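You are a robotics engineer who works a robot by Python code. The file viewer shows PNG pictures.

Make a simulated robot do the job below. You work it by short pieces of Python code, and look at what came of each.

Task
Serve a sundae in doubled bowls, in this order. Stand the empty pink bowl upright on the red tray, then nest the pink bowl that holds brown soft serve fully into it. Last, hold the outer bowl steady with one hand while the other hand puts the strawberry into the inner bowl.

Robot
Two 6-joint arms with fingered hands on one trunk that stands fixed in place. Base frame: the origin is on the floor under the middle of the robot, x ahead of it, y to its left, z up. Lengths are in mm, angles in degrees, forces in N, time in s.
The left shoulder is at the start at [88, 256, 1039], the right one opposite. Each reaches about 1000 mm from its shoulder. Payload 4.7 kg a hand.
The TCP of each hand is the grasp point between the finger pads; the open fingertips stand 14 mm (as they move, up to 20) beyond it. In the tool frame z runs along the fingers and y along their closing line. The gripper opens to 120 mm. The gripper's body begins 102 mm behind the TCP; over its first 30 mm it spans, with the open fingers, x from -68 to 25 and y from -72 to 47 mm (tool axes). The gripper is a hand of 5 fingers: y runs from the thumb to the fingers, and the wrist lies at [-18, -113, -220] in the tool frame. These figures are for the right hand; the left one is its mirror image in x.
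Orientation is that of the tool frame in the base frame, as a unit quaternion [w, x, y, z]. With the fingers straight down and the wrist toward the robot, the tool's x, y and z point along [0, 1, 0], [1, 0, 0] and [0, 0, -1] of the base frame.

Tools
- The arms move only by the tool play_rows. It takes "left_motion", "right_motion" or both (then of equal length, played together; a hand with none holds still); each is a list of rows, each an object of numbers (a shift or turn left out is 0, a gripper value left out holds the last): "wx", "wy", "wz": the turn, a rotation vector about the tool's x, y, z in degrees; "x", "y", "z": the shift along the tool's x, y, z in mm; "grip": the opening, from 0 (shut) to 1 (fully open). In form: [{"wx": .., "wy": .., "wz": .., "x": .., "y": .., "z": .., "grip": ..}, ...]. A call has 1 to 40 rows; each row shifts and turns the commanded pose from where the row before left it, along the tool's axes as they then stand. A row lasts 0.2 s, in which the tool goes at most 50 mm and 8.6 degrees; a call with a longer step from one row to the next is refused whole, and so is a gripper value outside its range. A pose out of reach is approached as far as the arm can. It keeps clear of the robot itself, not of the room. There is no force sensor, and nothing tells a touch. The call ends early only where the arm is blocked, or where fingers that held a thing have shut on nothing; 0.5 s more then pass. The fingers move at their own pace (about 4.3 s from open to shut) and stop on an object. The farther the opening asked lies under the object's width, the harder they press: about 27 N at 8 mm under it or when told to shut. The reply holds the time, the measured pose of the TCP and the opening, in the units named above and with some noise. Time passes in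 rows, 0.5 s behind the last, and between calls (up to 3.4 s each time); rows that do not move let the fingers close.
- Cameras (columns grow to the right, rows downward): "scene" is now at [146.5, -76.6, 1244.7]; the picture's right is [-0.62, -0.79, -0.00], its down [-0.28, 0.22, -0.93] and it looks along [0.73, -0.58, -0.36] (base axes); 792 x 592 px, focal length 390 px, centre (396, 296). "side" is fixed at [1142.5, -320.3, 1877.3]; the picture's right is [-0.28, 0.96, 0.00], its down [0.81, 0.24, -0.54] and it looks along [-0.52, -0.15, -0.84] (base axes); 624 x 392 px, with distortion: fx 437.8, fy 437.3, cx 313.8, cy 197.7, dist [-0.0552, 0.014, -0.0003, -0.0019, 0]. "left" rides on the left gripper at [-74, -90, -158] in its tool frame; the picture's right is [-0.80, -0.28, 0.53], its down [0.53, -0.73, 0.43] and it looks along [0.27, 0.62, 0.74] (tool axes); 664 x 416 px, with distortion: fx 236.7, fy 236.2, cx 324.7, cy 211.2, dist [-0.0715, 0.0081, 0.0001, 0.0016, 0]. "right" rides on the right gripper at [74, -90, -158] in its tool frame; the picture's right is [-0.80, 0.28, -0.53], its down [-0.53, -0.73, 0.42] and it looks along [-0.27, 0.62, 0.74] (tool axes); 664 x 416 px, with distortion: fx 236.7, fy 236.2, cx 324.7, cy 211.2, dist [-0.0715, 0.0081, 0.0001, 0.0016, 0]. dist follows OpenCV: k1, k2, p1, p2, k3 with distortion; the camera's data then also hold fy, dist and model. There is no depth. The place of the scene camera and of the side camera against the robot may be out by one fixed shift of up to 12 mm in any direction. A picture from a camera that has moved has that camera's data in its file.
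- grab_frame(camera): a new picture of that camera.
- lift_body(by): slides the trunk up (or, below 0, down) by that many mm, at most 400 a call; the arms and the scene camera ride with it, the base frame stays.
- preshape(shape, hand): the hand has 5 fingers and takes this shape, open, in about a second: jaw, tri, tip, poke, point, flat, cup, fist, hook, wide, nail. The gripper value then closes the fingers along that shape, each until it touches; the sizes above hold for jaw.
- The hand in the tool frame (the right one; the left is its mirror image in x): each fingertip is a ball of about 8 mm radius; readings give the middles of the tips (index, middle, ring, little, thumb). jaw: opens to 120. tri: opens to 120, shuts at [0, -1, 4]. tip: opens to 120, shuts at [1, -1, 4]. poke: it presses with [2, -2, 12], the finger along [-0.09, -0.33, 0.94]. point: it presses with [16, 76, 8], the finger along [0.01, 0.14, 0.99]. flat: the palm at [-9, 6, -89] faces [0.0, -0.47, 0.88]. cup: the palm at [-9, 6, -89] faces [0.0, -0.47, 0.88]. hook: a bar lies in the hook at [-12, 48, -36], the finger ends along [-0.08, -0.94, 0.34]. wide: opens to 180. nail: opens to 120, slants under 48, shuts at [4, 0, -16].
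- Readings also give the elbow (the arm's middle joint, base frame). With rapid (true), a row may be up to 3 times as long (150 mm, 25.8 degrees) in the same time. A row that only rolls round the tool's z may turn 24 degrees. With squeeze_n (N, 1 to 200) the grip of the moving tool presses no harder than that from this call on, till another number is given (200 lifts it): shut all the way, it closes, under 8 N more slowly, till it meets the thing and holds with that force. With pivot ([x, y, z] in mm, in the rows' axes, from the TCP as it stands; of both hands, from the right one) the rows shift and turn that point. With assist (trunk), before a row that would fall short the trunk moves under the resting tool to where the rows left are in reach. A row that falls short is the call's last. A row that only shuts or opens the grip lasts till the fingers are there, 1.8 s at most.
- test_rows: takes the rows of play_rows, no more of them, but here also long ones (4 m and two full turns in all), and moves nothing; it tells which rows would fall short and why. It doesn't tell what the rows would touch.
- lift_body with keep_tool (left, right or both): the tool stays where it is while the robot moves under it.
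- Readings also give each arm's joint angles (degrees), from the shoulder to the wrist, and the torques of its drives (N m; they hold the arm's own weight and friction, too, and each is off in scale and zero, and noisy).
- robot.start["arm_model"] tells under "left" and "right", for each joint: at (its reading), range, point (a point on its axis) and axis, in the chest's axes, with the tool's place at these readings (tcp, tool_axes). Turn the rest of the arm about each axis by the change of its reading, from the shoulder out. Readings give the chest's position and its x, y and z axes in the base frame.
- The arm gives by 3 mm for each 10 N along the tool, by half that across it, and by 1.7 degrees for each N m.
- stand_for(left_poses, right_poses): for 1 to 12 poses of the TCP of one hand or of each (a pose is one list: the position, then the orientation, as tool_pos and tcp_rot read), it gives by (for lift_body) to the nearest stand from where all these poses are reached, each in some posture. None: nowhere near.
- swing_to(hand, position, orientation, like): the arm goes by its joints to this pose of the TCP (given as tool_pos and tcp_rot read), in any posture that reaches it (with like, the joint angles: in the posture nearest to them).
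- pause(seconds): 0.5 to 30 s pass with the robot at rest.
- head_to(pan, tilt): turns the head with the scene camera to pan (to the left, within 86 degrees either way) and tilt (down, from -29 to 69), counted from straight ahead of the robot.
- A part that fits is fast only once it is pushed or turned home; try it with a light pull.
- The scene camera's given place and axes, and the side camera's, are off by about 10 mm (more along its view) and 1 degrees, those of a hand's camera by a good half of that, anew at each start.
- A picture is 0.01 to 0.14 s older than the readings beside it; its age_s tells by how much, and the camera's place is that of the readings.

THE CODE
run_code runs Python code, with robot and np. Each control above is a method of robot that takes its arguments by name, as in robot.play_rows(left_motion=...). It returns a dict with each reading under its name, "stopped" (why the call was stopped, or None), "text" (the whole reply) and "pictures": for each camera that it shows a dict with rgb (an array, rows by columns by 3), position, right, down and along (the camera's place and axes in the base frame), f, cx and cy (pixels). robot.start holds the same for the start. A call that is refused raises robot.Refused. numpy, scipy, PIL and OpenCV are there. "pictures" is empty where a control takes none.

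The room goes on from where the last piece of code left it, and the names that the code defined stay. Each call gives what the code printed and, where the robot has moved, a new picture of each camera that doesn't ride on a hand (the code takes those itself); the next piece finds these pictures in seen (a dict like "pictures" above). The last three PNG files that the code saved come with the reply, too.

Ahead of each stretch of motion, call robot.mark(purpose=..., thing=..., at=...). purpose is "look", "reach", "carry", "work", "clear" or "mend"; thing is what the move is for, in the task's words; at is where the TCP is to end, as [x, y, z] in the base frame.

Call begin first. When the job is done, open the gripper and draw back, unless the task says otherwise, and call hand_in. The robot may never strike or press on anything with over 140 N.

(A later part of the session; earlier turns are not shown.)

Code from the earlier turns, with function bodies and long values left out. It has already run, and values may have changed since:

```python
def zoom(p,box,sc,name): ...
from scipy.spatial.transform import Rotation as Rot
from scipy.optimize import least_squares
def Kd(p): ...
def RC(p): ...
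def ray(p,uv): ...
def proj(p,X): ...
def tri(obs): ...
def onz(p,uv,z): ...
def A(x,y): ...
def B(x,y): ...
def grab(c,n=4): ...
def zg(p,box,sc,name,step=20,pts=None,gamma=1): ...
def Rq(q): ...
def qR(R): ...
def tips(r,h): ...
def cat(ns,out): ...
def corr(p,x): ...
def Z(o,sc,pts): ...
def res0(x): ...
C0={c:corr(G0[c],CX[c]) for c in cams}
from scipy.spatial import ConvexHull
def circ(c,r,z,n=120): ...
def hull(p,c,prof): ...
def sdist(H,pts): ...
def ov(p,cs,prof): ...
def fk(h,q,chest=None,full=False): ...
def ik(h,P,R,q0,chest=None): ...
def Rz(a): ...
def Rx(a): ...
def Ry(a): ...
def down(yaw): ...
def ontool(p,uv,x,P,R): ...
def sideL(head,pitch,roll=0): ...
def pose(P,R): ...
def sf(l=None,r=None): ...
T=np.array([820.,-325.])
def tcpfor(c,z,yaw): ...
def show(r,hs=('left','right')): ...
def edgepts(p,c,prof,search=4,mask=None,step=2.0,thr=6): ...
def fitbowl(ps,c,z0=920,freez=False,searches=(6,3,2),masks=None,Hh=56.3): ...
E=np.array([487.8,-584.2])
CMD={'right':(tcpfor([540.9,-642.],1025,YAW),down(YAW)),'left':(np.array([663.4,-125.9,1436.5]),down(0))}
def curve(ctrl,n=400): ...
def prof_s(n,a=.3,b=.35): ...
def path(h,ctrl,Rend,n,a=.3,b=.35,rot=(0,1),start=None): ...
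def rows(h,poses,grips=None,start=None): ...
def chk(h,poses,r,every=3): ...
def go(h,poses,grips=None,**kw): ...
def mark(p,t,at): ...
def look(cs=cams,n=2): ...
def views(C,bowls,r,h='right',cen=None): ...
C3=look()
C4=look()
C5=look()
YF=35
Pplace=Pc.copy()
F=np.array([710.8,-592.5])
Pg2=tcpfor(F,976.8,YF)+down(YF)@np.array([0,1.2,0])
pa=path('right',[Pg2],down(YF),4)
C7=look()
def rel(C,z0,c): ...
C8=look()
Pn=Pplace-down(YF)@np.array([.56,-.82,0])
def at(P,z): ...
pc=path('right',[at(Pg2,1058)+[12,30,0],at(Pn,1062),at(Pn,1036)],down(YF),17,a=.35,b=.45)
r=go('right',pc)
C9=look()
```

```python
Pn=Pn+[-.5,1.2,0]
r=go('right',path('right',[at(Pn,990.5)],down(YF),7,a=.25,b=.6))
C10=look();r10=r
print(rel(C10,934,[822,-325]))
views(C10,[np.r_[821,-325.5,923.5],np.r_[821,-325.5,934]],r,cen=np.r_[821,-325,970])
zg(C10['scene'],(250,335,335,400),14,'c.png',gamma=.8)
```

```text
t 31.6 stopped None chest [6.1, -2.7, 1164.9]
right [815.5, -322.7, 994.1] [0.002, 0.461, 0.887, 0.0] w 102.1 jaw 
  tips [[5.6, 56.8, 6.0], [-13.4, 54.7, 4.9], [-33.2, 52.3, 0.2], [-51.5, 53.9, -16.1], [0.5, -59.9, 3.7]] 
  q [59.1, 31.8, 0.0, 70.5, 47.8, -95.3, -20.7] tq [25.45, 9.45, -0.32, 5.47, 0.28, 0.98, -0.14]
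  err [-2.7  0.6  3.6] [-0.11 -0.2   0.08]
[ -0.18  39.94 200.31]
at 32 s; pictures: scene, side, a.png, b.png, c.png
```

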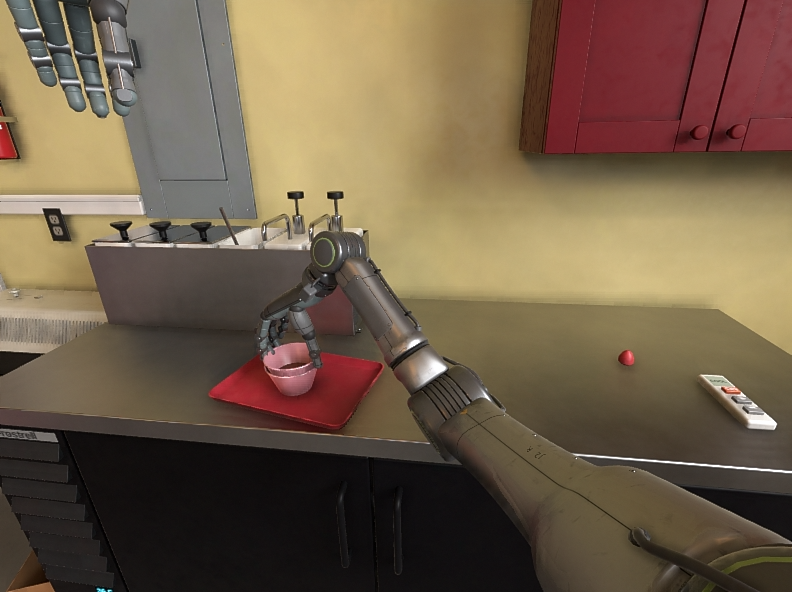

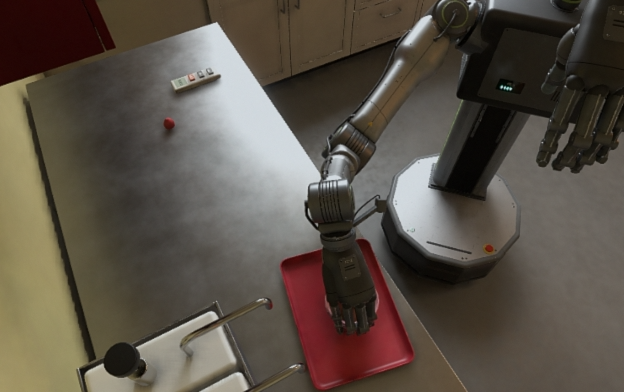

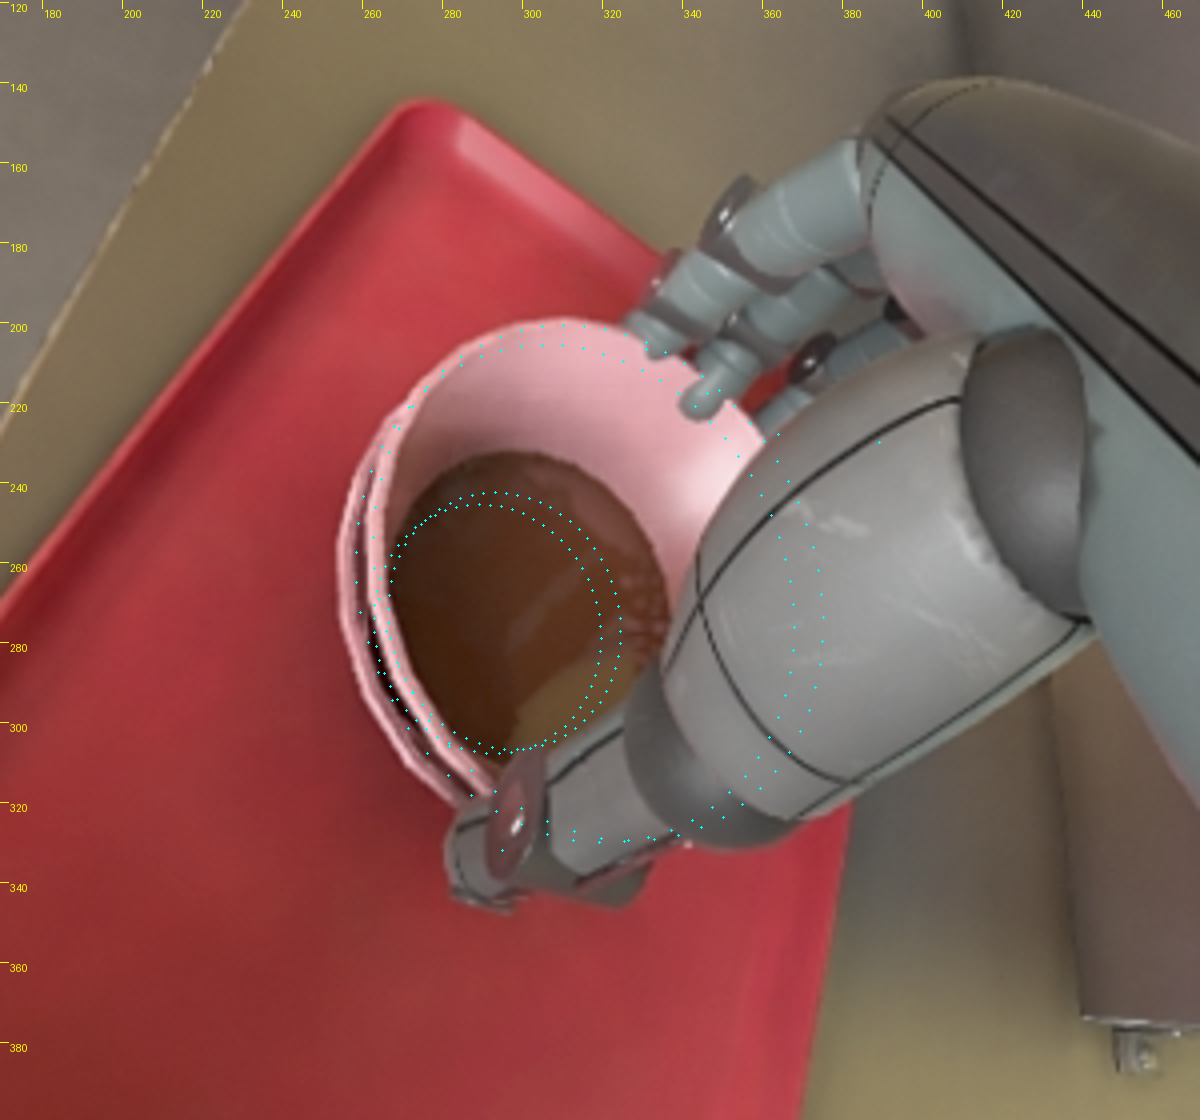

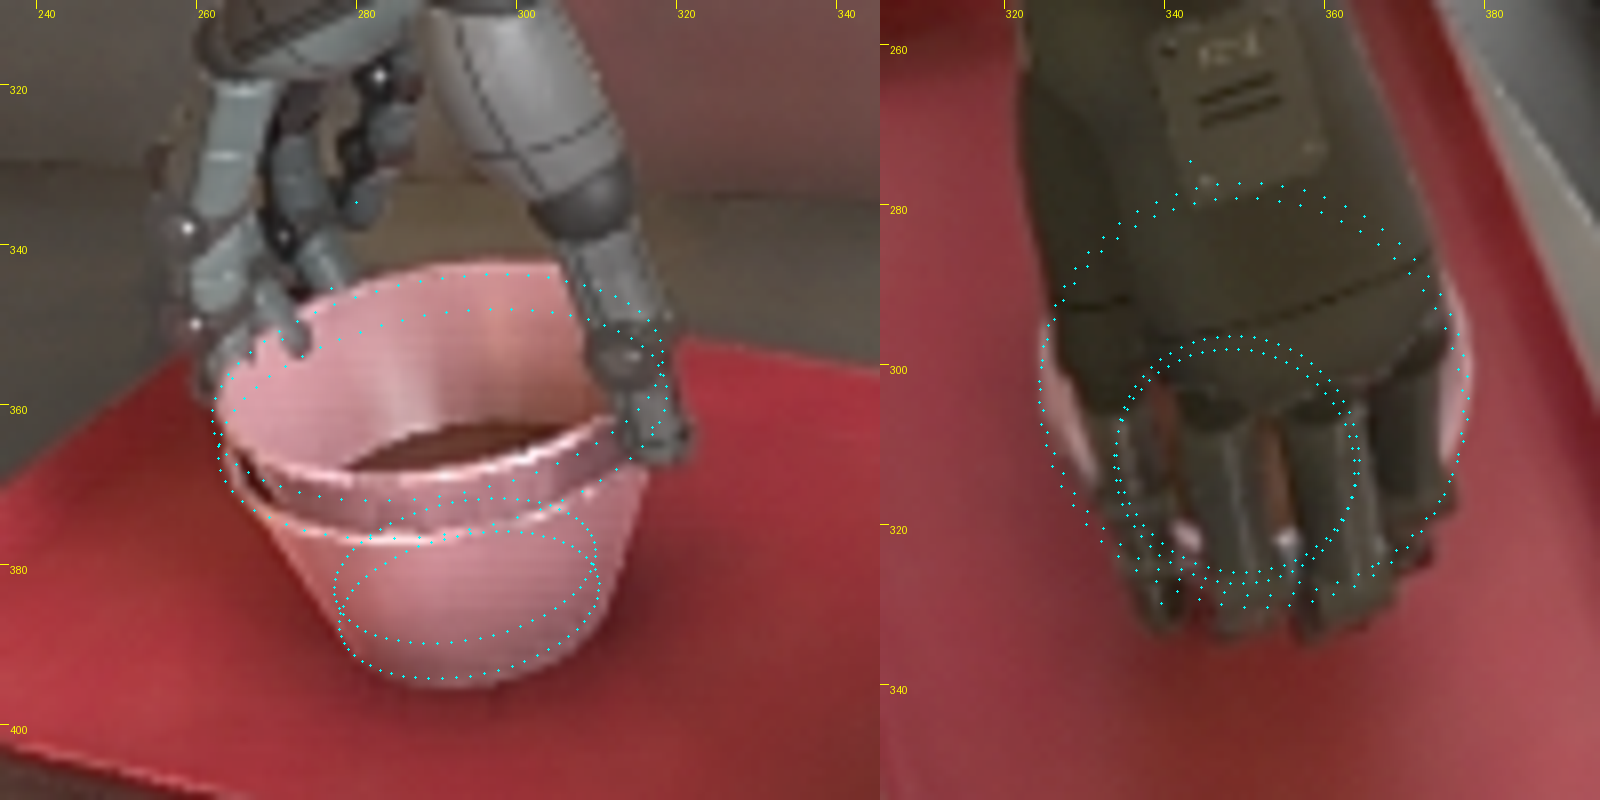

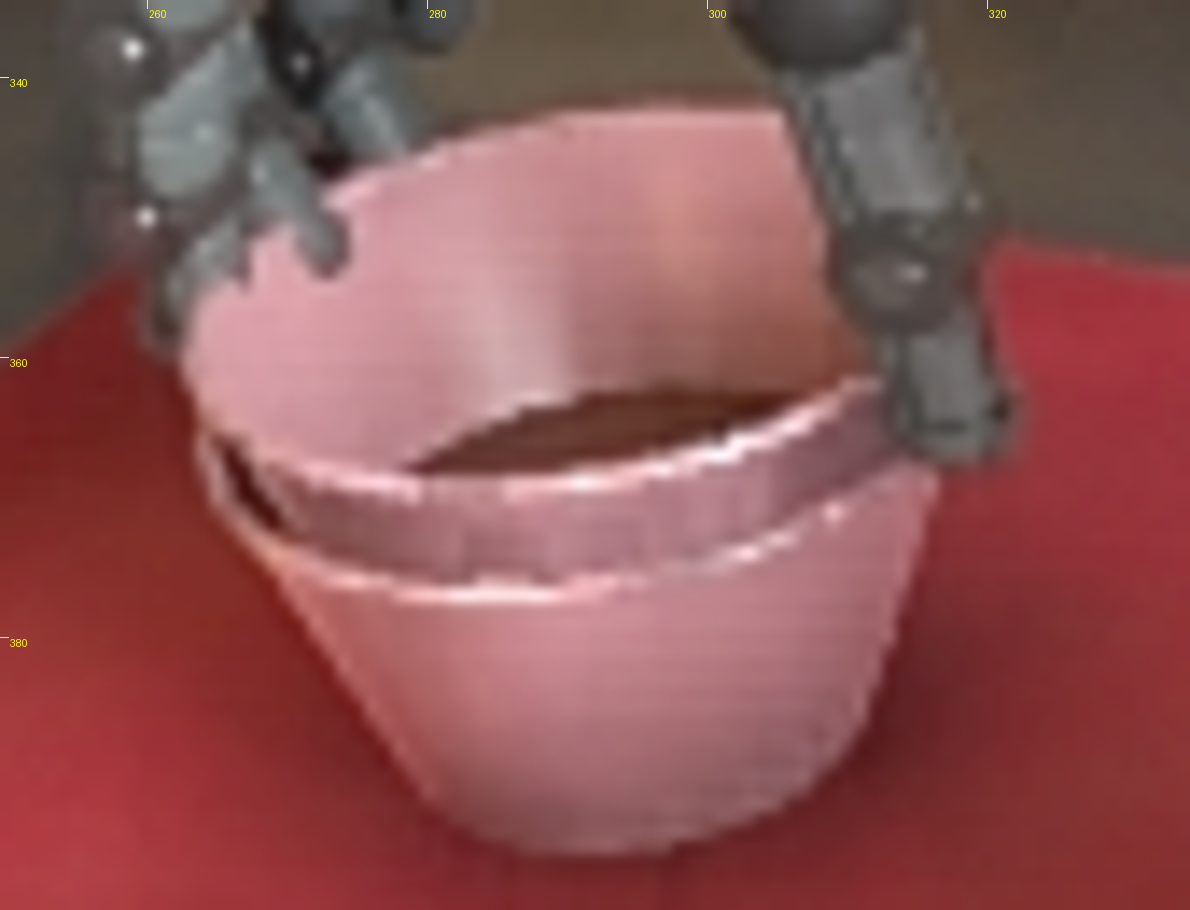

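```python
mark('clear','pink bowl that holds brown soft serve',at(Pn,1030))
pz=(at(Pn,992),down(YF))
r=go('right',[pz,pz],[None,1.0])
C11=look();r11=r
views(C11,[np.r_[821,-325.5,923.5],np.r_[821,-325.5,929.5]],r,cen=np.r_[821,-325,970])
zg(C11['scene'],(250,335,335,400),14,'c.png',gamma=.8)
```

```text
t 33.7 stopped None chest [5.6, -2.9, 1163.9]
right [818.9, -324.2, 992.0] [0.001, 0.461, 0.887, 0.0] w 115.0 jaw 
  tips [[7.0, 68.1, 3.7], [-12.9, 69.5, 4.5], [-33.1, 69.3, -0.1], [-51.3, 67.2, -22.4], [0.4, -69.1, 2.7]] 
  q [59.1, 31.8, 0.0, 70.3, 47.8, -95.2, -20.9] tq [28.96, 11.59, -0.23, 7.33, 0.56, 1.16, -0.06]
  err [ 0.7 -0.9  0. ] [-0.05 -0.1   0.08]
at 34 s; pictures: scene, side, a.png, b.png, c.png
```

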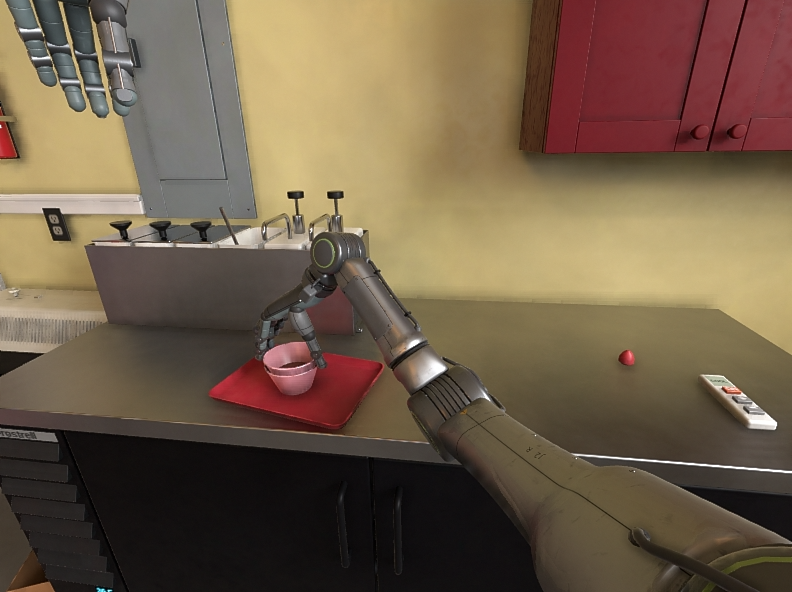

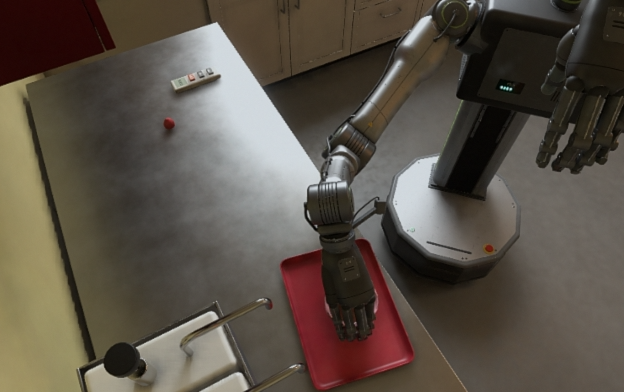

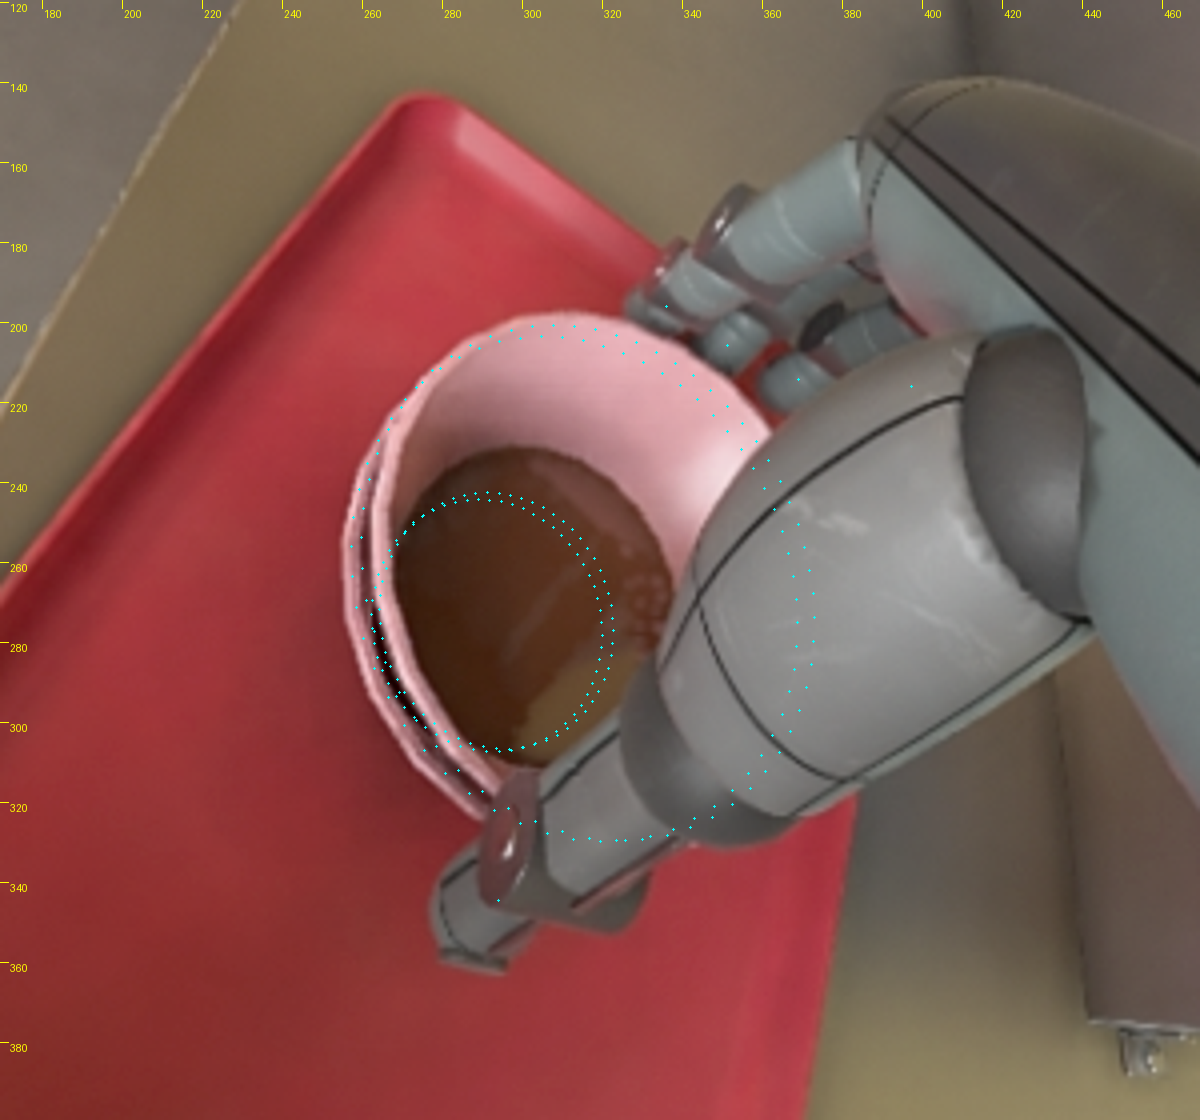

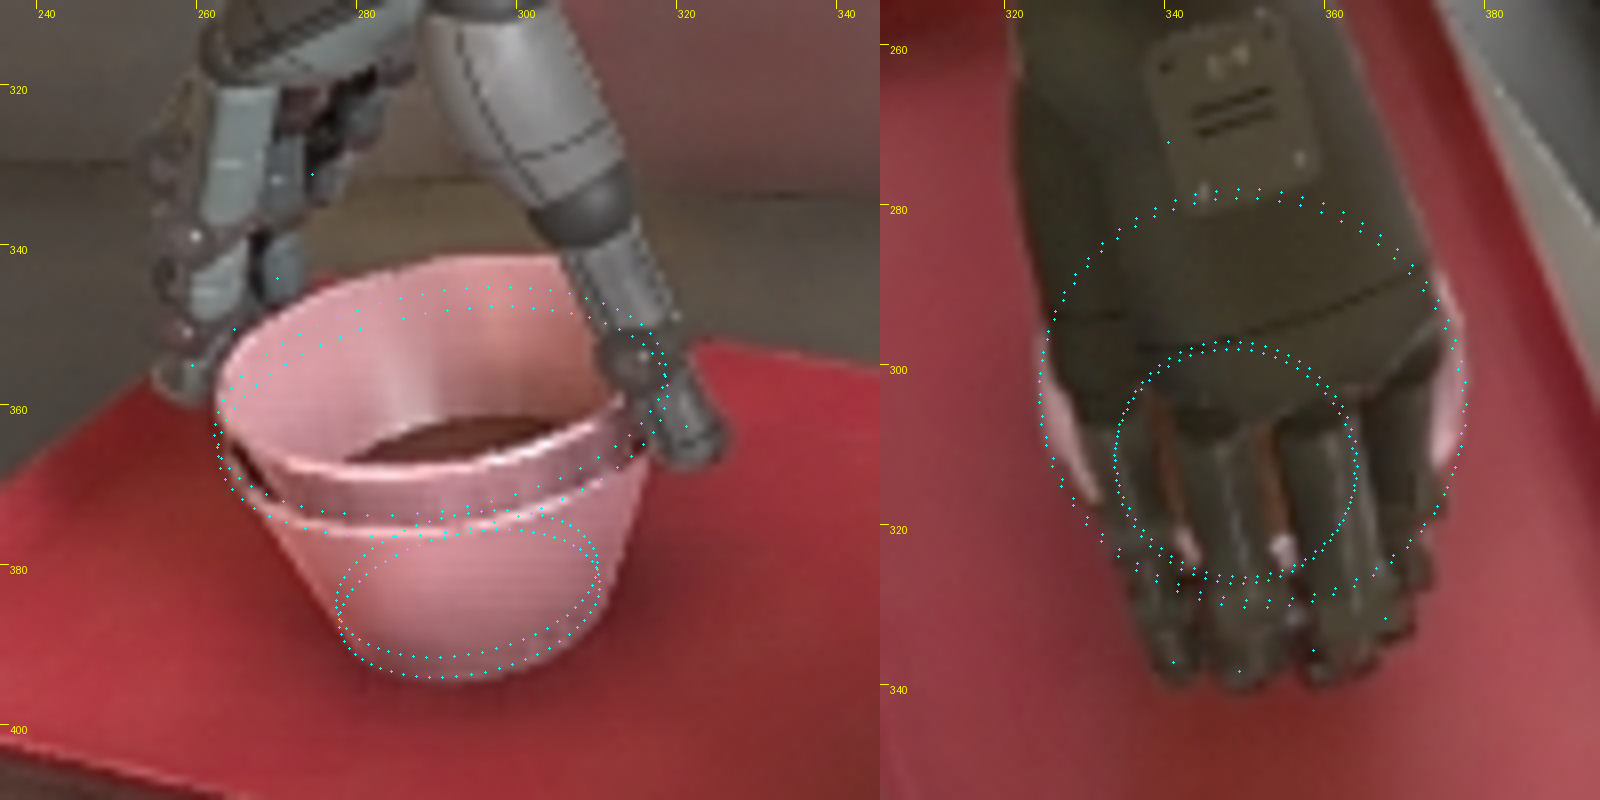

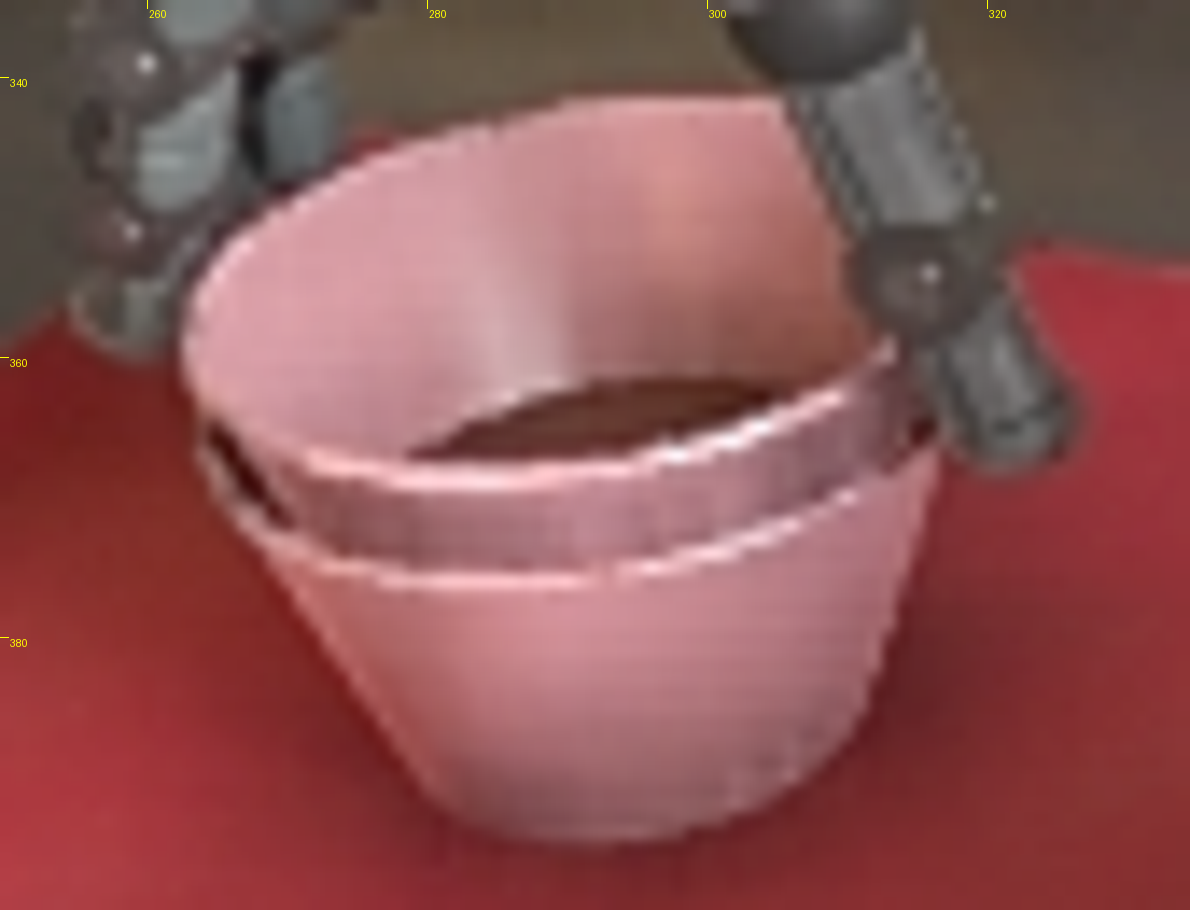

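```python
C11=look(n=6)
zg(C11['right'],(245,185,375,335),9,'a.png',step=10,gamma=.9)
zg(C11['left'],(430,180,510,245),14,'b.png',step=10,gamma=.9)
zg(C11['scene'],(255,335,325,400),18,'c.png',step=10,gamma=1.2)
```

```text
at 34 s; pictures: a.png, b.png, c.png
```

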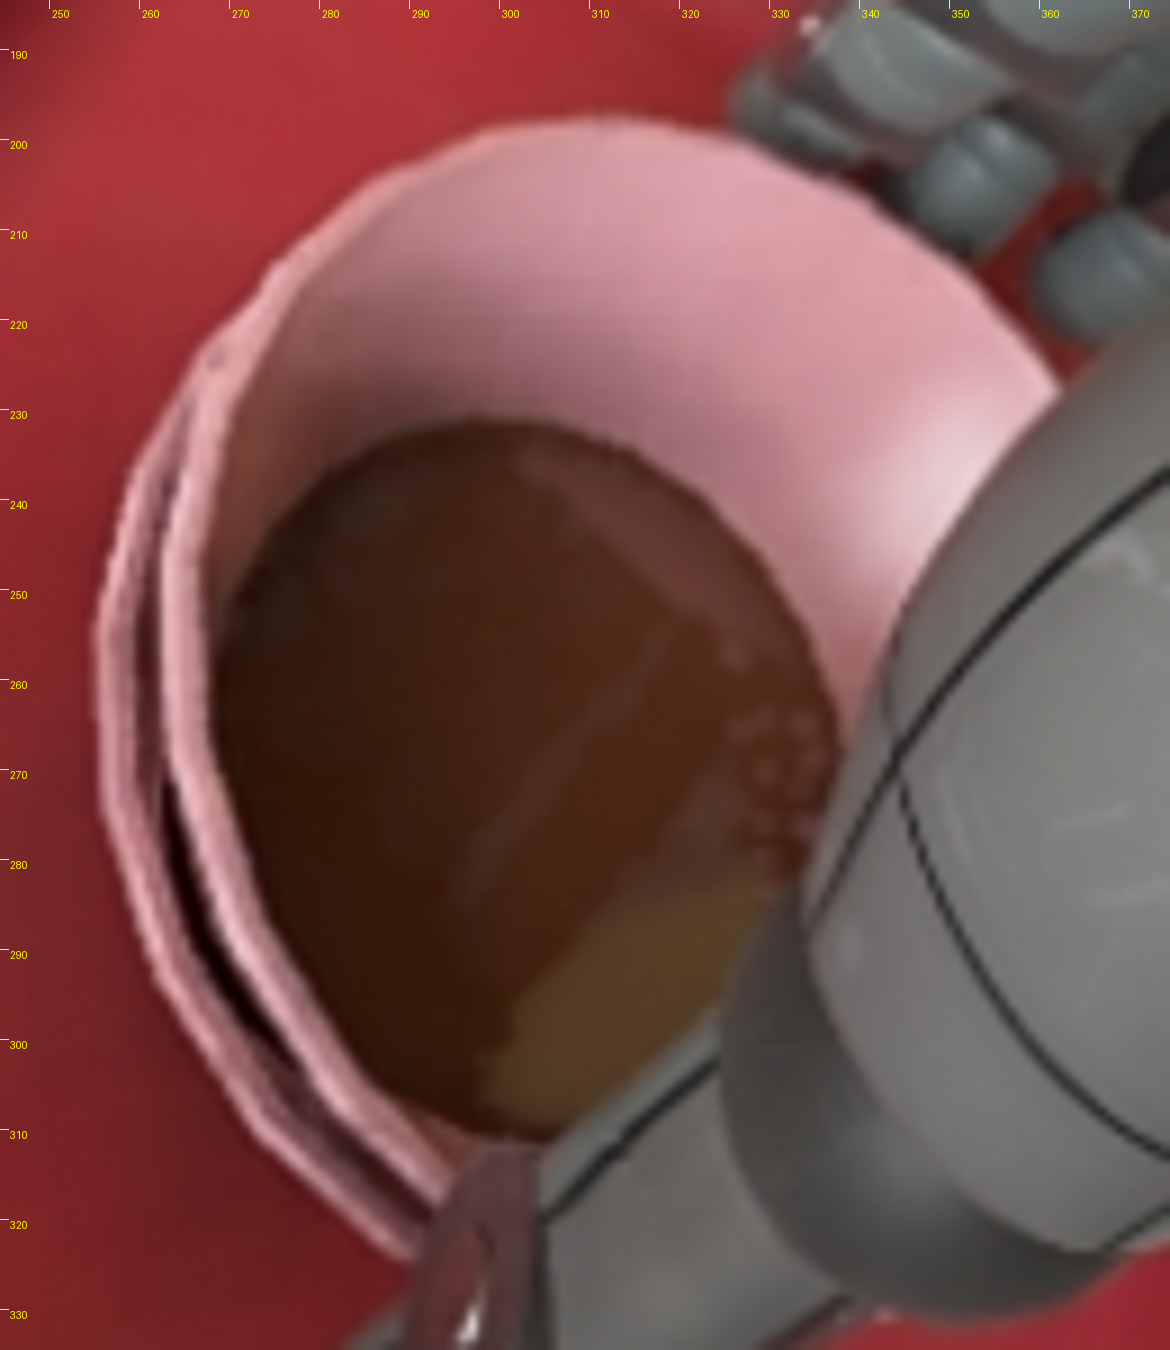

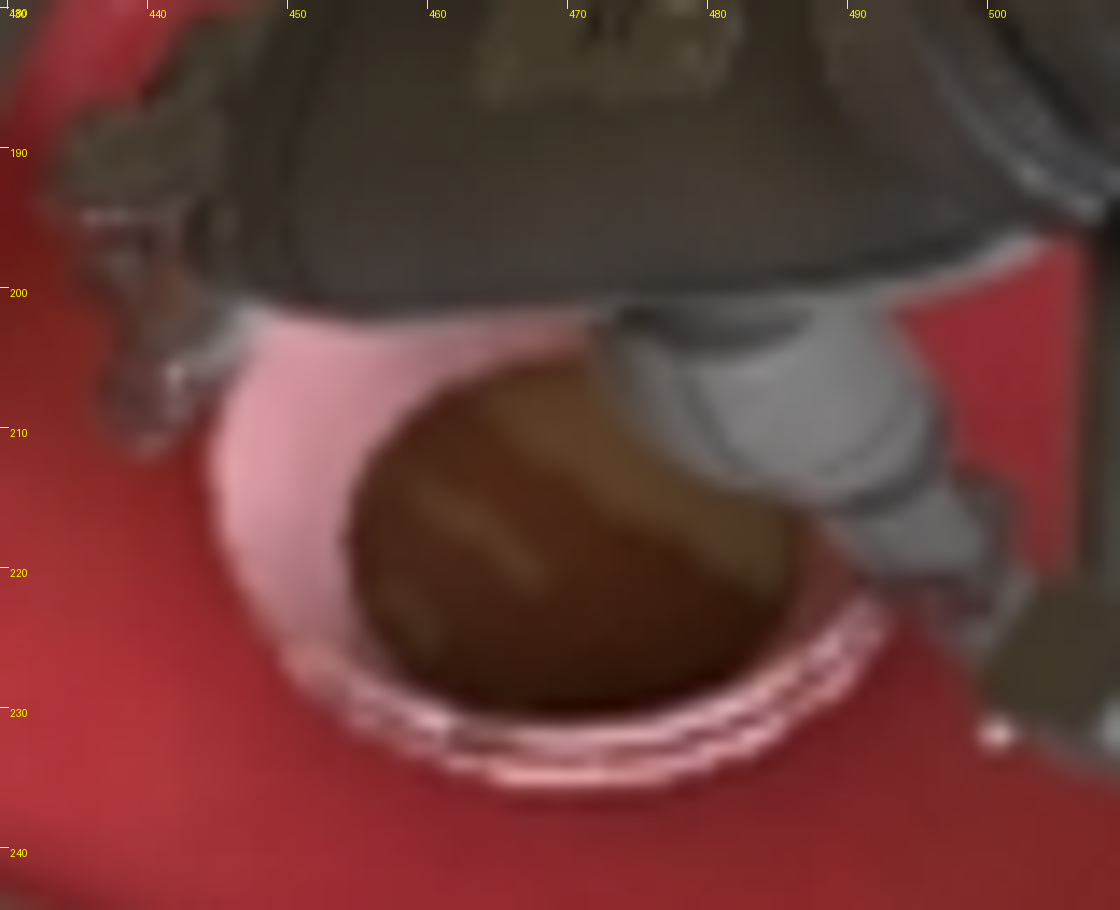

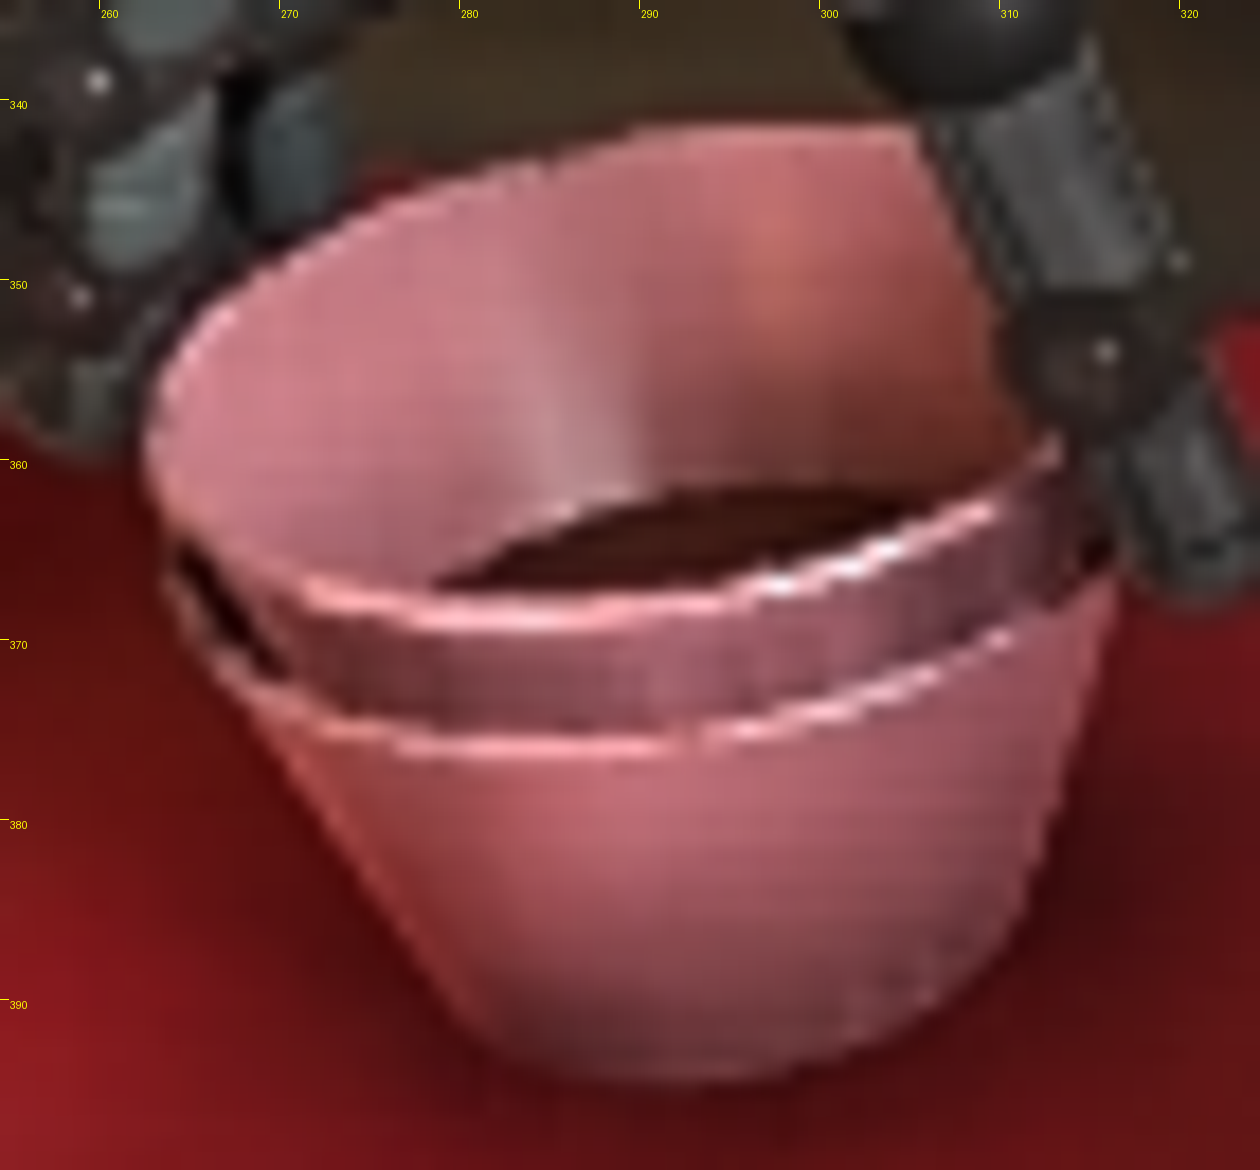

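```python
inner={'right':Z((245,185),9,[(1045,392),(960,272),(860,207),(735,148),(610,126),(490,142),(385,195),(295,272),(213,405),(185,560),(190,750),(235,920),(335,1090),(440,1188)]),
'scene':Z((255,335),18,[(880,137),(700,135),(500,180),(330,245),(215,330),(160,440),(340,598),(520,612),(700,600),(780,585),(885,550),(975,513),(1045,455)]),
'left':Z((430,180),14,[(245,360),(220,470),(250,590),(425,718),(570,735),(700,718),(800,668)])}
outer={'right':Z((245,185),9,[(150,470),(115,620),(122,800),(175,970),(272,1125),(400,1235)]),
'scene':Z((255,335),18,[(175,600),(235,678),(330,725),(470,747),(640,747),(750,730),(825,710),(910,683),(995,640)]),
'left':Z((430,180),14,[(380,728),(460,757),(570,773),(680,758),(760,732),(830,682)])}
def fitrim(C,obs,x0,R=54.1,tilt=True,zfix=None):
    t=np.linspace(0,2*np.pi,360,endpoint=False);c0=np.c_[R*np.cos(t),R*np.sin(t),0*t]
    def f(x):
        X=x[:3]+c0@Rot.from_rotvec(np.radians([x[3],x[4],0])).as_matrix().T;o=[]
        for c in obs:
            P=proj(C[c],X);o+=list(sdist(P[ConvexHull(P).vertices],obs[c]))
        o+=list(x[3:]*(.01 if tilt else 100))
        if zfix is not None:o.append((x[2]-zfix)*100)
        return o
    so=least_squares(f,np.r_[x0,0,0]);return so.x,np.sqrt(np.mean(so.fun**2))
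for tl in(True,False):
    print('inner',fitrim(C11,inner,[821,-325,993],tilt=tl));print('outer',fitrim(C11,outer,[821,-325,979],tilt=tl))
```

```text
inner (array([ 817.94, -326.74,  996.19,    0.44,    1.32]), np.float64(0.4040769057076144))
outer (array([ 818.2 , -326.13,  978.89,    1.08,    1.58]), np.float64(0.30586928293370064))
inner (array([ 818.45, -326.77,  995.74,    0.  ,    0.  ]), np.float64(0.5538029183978753))
outer (array([ 818.18, -326.29,  980.42,    0.  ,    0.  ]), np.float64(0.3139774679411145))
at 34 s; pictures: none, as the robot has not moved
```

```python
Tc=np.array([819.3,-326.0]);ZB=923.5;S=np.array([435.6,-949.4])
def strawuv(p,X,rad=14):
    u=proj(p,X)[0];x0,y0=(u-rad).astype(int);w=p['rgb'][y0:y0+2*rad,x0:x0+2*rad].astype(float)
    m=(w[...,0]>1.55*w[...,1]+5);ys,xs=np.nonzero(m);return (x0+xs.mean(),y0+ys.mean()),u,m.sum()
for c in('scene','side'): print(c,strawuv(C0[c],np.r_[S,933]),strawuv(C11[c],np.r_[S,933]))
def handL(w):
    y=w/2+8.5;k=(120-w)/25
    return {'index':([(-7,33,-85),(-7,53.5+1.5*k,-43.5),(-7,62.5-5.5*k,-14),(-7,y,4.5)],[10,9,8,8]),
    'middle':([(13,40,-84),(13,75-3*k,-49),(13,74-7*k,-17),(13,y,5)],[10,9,8,8]),
    'ring':([(33,36,-86),(33,66-2*k,-50),(33,71-7*k,-20),(33,y,0)],[10,9,8,8]),
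    'little':([(53,28,-92),(53,48-1*k,-58),(52,60-6*k,-36),(51,y,-22+5*k)],[10,8,7,7]),
    'thumb':([(0,-35,-110),(0,-47.6+5*k,-62.5),(0,-62.4+7.4*k,-22),(0,-y,3.5)],[16,12,10,9])}
def samp(ch,n=8):
    P,rr=np.array(ch[0],float),np.array(ch[1],float);t=np.linspace(0,len(P)-1,n*(len(P)-1)+1)
    return np.stack([np.interp(t,range(len(P)),P[:,k]) for k in range(3)],1),np.interp(t,range(len(P)),rr)
def dbowl(X,z0,c=None):
    c=Tc if c is None else c
    q=np.c_[np.linalg.norm(X[:,:2]-c,axis=1),X[:,2]-z0];a=np.array([33,0.]);b=np.array([55.3,57]);t=np.clip((q-a)@(b-a)/((b-a)@(b-a)),0,1)
    return np.linalg.norm(q-a-t[:,None]*(b-a),axis=1)
def poseL(hd,pitch,roll,b,h0,lat): return np.r_[Tc,ZB+h0]+Rz(hd)@np.array([-b,lat,0.]),sideL(hd,pitch,roll)
for par in((-84,35,4,14,42,1),(-84,35,4,20,42,1),(-84,35,0,14,44,0),(-84,30,4,14,45,1)):
    P,R=poseL(*par);print(par,ik('left',P,R,[65,-18,0,40,30,-35,35],r['chest position']))
    for w in(120,100,94):
        o=[]
        for n,chn in handL(w).items():
            X,rr=samp(chn);X=P+X@R.T;d=dbowl(X,ZB)-rr;k=d.argmin();v=Rz(par[0]).T@(X[k]-np.r_[Tc,ZB])
            o.append('%s out %.1f(h%.0f az%.0f) in %.1f fl %.0f'%(n,d[k],v[2],np.degrees(np.arctan2(-v[0],abs(v[1]))),(dbowl(X,ZB+16)-rr).min(),(X[:,2]-rr).min()-ZB))
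        print('  ',w,' | '.join(o))
```

```text
scene ((np.float64(640.490990990991), np.float64(290.55405405405406)), array([639.91, 290.42]), np.int64(222)) ((np.float64(626.7424242424242), np.float64(357.66161616161617)), array([625.91, 357.1 ]), np.int64(198))
side ((np.float64(168.49462365591398), np.float64(123.36559139784946)), array([168.58, 122.87]), np.int64(93)) ((np.float64(168.5531914893617), np.float64(123.37234042553192)), array([168.58, 122.87]), np.int64(94))
(-84, 35, 4, 14, 42, 1) (array([ 67.09, -19.69,   0.  ,  45.97,  12.28, -43.51,  52.35]), 4.962994067265265e-13)
   120 index out 2.6(h58 az15) in 3.3 fl 41 | middle out 16.3(h32 az12) in 22.1 fl 24 | ring out 26.7(h19 az23) in 32.6 fl 11 | little out 42.7(h21 az44) in 48.6 fl 10 | thumb out 5.6(h54 az33) in 10.1 fl 27
   100 index out -2.8(h55 az13) in 2.3 fl 40 | middle out 7.5(h32 az14) in 13.3 fl 24 | ring out 18.7(h18 az26) in 24.5 fl 10 | little out 35.4(h14 az41) in 41.2 fl 7 | thumb out 0.7(h46 az25) in 6.3 fl 28
   94 index out -4.5(h54 az12) in 1.3 fl 40 | middle out 4.9(h32 az15) in 10.7 fl 24 | ring out 16.3(h18 az28) in 22.1 fl 10 | little out 33.1(h13 az42) in 38.9 fl 6 | thumb out -1.5(h42 az21) in 4.4 fl 28
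(-84, 35, 4, 20, 42, 1) (array([ 66.13, -19.51,   0.  ,  47.74,  12.34, -44.6 ,  51.89]), 3.0064510647853706e-13)
   120 index out 4.4(h58 az20) in 6.5 fl 41 | middle out 17.6(h32 az16) in 23.5 fl 24 | ring out 29.1(h19 az27) in 34.9 fl 11 | little out 46.6(h19 az45) in 52.5 fl 10 | thumb out 9.0(h54 az37) in 13.9 fl 27
   100 index out -1.3(h54 az17) in 4.5 fl 40 | middle out 9.1(h32 az19) in 14.9 fl 24 | ring out 21.3(h18 az31) in 27.1 fl 10 | little out 39.2(h14 az44) in 45.0 fl 7 | thumb out 3.0(h42 az26) in 8.9 fl 28
   94 index out -3.5(h50 az12) in 2.4 fl 40 | middle out 6.6(h32 az20) in 12.4 fl 24 | ring out 19.1(h18 az32) in 24.9 fl 10 | little out 36.9(h13 az45) in 42.8 fl 6 | thumb out 0.6(h39 az22) in 6.4 fl 28
(-84, 35, 0, 14, 44, 0) (array([ 67.83, -19.95,   0.  ,  46.15,   9.8 , -46.14,  57.83]), 5.669149846875046e-13)
   120 index out 2.8(h58 az19) in 4.5 fl 39 | middle out 16.0(h30 az14) in 21.8 fl 22 | ring out 25.9(h17 az26) in 31.7 fl 9 | little out 42.2(h18 az46) in 48.0 fl 8 | thumb out 4.7(h55 az25) in 7.7 fl 33
   100 index out -2.2(h55 az17) in 3.4 fl 39 | middle out 7.0(h30 az17) in 12.8 fl 22 | ring out 17.6(h17 az29) in 23.4 fl 9 | little out 34.4(h13 az45) in 40.2 fl 6 | thumb out -1.1(h53 az25) in 4.0 fl 33
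   94 index out -4.1(h50 az10) in 1.8 fl 39 | middle out 4.3(h30 az17) in 10.1 fl 22 | ring out 15.2(h17 az31) in 21.0 fl 9 | little out 32.0(h12 az46) in 37.9 fl 5 | thumb out -3.1(h49 az21) in 2.7 fl 33
(-84, 30, 4, 14, 45, 1) (array([ 64.96, -19.61,   0.  ,  47.3 ,  15.91, -40.03,  51.33]), 2.576197134901957e-13)
   120 index out 3.4(h60 az14) in 4.1 fl 45 | middle out 15.0(h35 az11) in 20.9 fl 27 | ring out 25.4(h21 az21) in 31.2 fl 13 | little out 41.9(h18 az41) in 47.7 fl 9 | thumb out 6.0(h55 az34) in 11.0 fl 30
   100 index out -3.5(h56 az10) in 2.2 fl 44 | middle out 6.2(h35 az13) in 12.1 fl 27 | ring out 17.2(h20 az25) in 23.0 fl 12 | little out 34.0(h13 az40) in 39.8 fl 6 | thumb out -0.0(h45 az21) in 5.8 fl 31
   94 index out -5.6(h54 az9) in 0.2 fl 44 | middle out 3.6(h35 az14) in 9.4 fl 27 | ring out 14.8(h20 az26) in 20.6 fl 12 | little out 31.6(h13 az41) in 37.4 fl 6 | thumb out -2.4(h43 az19) in 3.4 fl 31
at 34 s; pictures: none, as the robot has not moved
```

```python
PL,RL=poseL(-84,34,2,16,42,1.5);PLpre=PL-50*RL[:,2]
S=np.array([435.0,-949.0]);YS=-15
CMD['left']=(np.array([663.4,-125.9,1436.5]),down(0));print(r['left_tool_pos'],r['left_joint angles'],PL,PLpre)
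N=24
Pc=CMD['right'][0]
pr=path('right',[Pc+[0,0,36],Pc+[-22,-42,52],np.r_[S,1040],np.r_[S,1000]],down(YS),N,a=.25,b=.3,rot=(.1,.97))
pl=path('left',[np.array([680,-140,1300.]),PLpre-110*RL[:,2],PLpre],RL,N-3,rot=(0,.85))
pl=[CMD['left']]*3+pl
chk('right',pr,r,2);chk('left',pl,r,2)
print(robot.test_rows(left_motion=rows('left',pl),right_motion=rows('right',pr))['text'][:300])
```

```text
[664.8, -126.6, 1436.6] [126.0, 0.3, 0.0, 31.7, 13.6, -114.8, 33.6] [ 819.12 -309.93  965.5 ] [ 814.79 -268.71  993.46]
max step 40.3 3.0
0 [ 818. -323.  997.] [ 60.  32.   0.  69.  48. -95. -21.] 0.0 [ 465. -421. 1034.]
2 [ 811. -337. 1032.] [ 62.  34.   0.  69.  50. -98. -20.] 0.0 [ 467. -433. 1055.]
4 [ 776. -396. 1041.] [ 58.  42.   0.  75.  56. -99. -17.] 0.0 [ 437. -486. 1053.]
6 [ 735. -464. 1042.] [ 51.  51.   0.  81.  62. -97. -12.] 0.0 [ 389. -547. 1053.]
8 [ 692. -533. 1042.] [ 45.  60.   0.  84.  69. -93.  -8.] 0.0 [ 330. -603. 1067.]
10 [ 650. -601. 1042.] [ 37.  71.   0.  85.  76. -87.  -7.] 0.0 [ 264. -648. 1093.]
12 [ 608. -670. 1042.] [ 27.  81.   0.  83.  84. -78.  -7.] 0.0 [ 199. -677. 1131.]
14 [ 565. -739. 1041.] [ 16.  90.   0.  79.  94. -68. -10.] 0.0 [ 143. -690. 1179.]
16 [ 523. -807. 1037.] [  2.  98.   0.  72. 107. -59. -16.] 0.0 [ 109. -689. 1227.]
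18 [ 482. -872. 1031.] [ -7. 102.   0.  62. 118. -55. -24.] 0.0 [  97. -686. 1246.]
20 [ 451. -924. 1020.] [ -5.  99.   0.  53. 117. -58. -28.] 0.0 [  98. -690. 1227.]
22 [ 436. -948. 1004.] [ -1.  96.   0.  48. 113. -61. -32.] 0.0 [ 103. -692. 1205.]
23 [ 435. -949. 1000.] [ -1.  95.   0.  47. 113. -60. -32.] 0.0 [ 103. -692. 1202.]
every row is in reach
right fingertips at the last pose, as now bent (base frame): [[503.0, -960.0, 996.0], [499.0, -979.0, 995.0], [494.0, -999.0, 1000.0], [487.0, -1016.0, 1022.0], [369.0, -931.0, 997.0]]
max step 31.7 4.1
0 [ 663. -126. 1436.] [ 126.    0.    0.   30.   14. -114.   34.] 0.0 [ 401.   58. 1417.]
2 [ 663. -126. 1436.] [ 126.    0.    0.   30.   14. -114.   34.] 0.0 [ 401.   58. 1417.]
4 [ 665. -127. 1421.] [ 123.   -0.    0.   36.   14. -115.   36.] 3.9 [ 416.   61. 1396.]
5 [ 668. -129. 1403.] [ 120.   -1.    0.   39.   15. -115.   38.] 10.6 [ 429.   64. 1377.]
6 [ 672. -132. 1379.] [ 115.   -1.    0.   45.   15. -115.   40.] 16.7 [ 445.   68. 1347.]
7 [ 678. -135. 1352.] [ 109.   -2.    0.   53.   15. -115.   44.] 19.5 [ 463.   74. 1306.]
8 [ 686. -139. 1322.] [ 103.   -3.    0.   62.   15. -115.   47.] 16.6 [ 477.   80. 1259.]
9 [ 695. -143. 1292.] [  96.   -5.    0.   70.   14. -115.   49.] 7.6 [ 485.   84. 1212.]
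10 [ 705. -147. 1262.] [  91.   -6.    0.   76.   13. -114.   51.] 0.0 [ 486.   87. 1172.]
12 [ 730. -155. 1204.] [  81.   -8.    0.   81.   13. -105.   53.] 0.0 [ 481.   94. 1103.]
14 [ 757. -165. 1148.] [ 73. -10.   0.  81.  13. -94.  54.] 0.0 [ 467.  101. 1044.]
16 [ 782. -184. 1093.] [ 66. -12.   0.  78.  14. -81.  54.] 0.0 [447. 102. 998.]
18 [ 801. -213. 1045.] [ 61. -14.   0.  73.  15. -66.  54.] 0.0 [427.  95. 969.]
20 [ 811. -246. 1011.] [ 62. -16.   0.  64.  14. -59.  53.] 0.0 [421.  79. 972.]
22 [ 814. -266.  995.] [ 63. -18.   0.  59.  13. -54.  53.] 0.0 [419.  70. 978.]
23 [ 815. -269.  993.] [ 63. -18.   0.  59.  13. -54.  53.] 0.0 [419.  68. 979.]
left hand would fall short: row 5, 6, 7, 8, 9, 10, 11, 12, 13, 14 (row 5: joint 5 at its end (1 is at the shoulder); short by 7.0 mm and 1.0 degrees; another posture of the arm reaches the last pose; with assist the robot looks for a place from which the rows are in reach)
left fingertips at the last pose, as now bent (base frame): [[882.0, -269.0, 1000.0], [881.0, -258.0, 983.0], [881.0, -243.0, 
left hand would fall short: row 5, 6, 7, 8, 9, 10, 11, 12, 13, 14 (row 5: joint 5 at its end (1 is at the shoulder); short by 7.0 mm and 1.0 degrees; another posture of the arm reaches the last pose; with assist the robot looks for a place from which the rows are in reach)
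left fingertips at the las
at 34 s; pictures: scene, side
```

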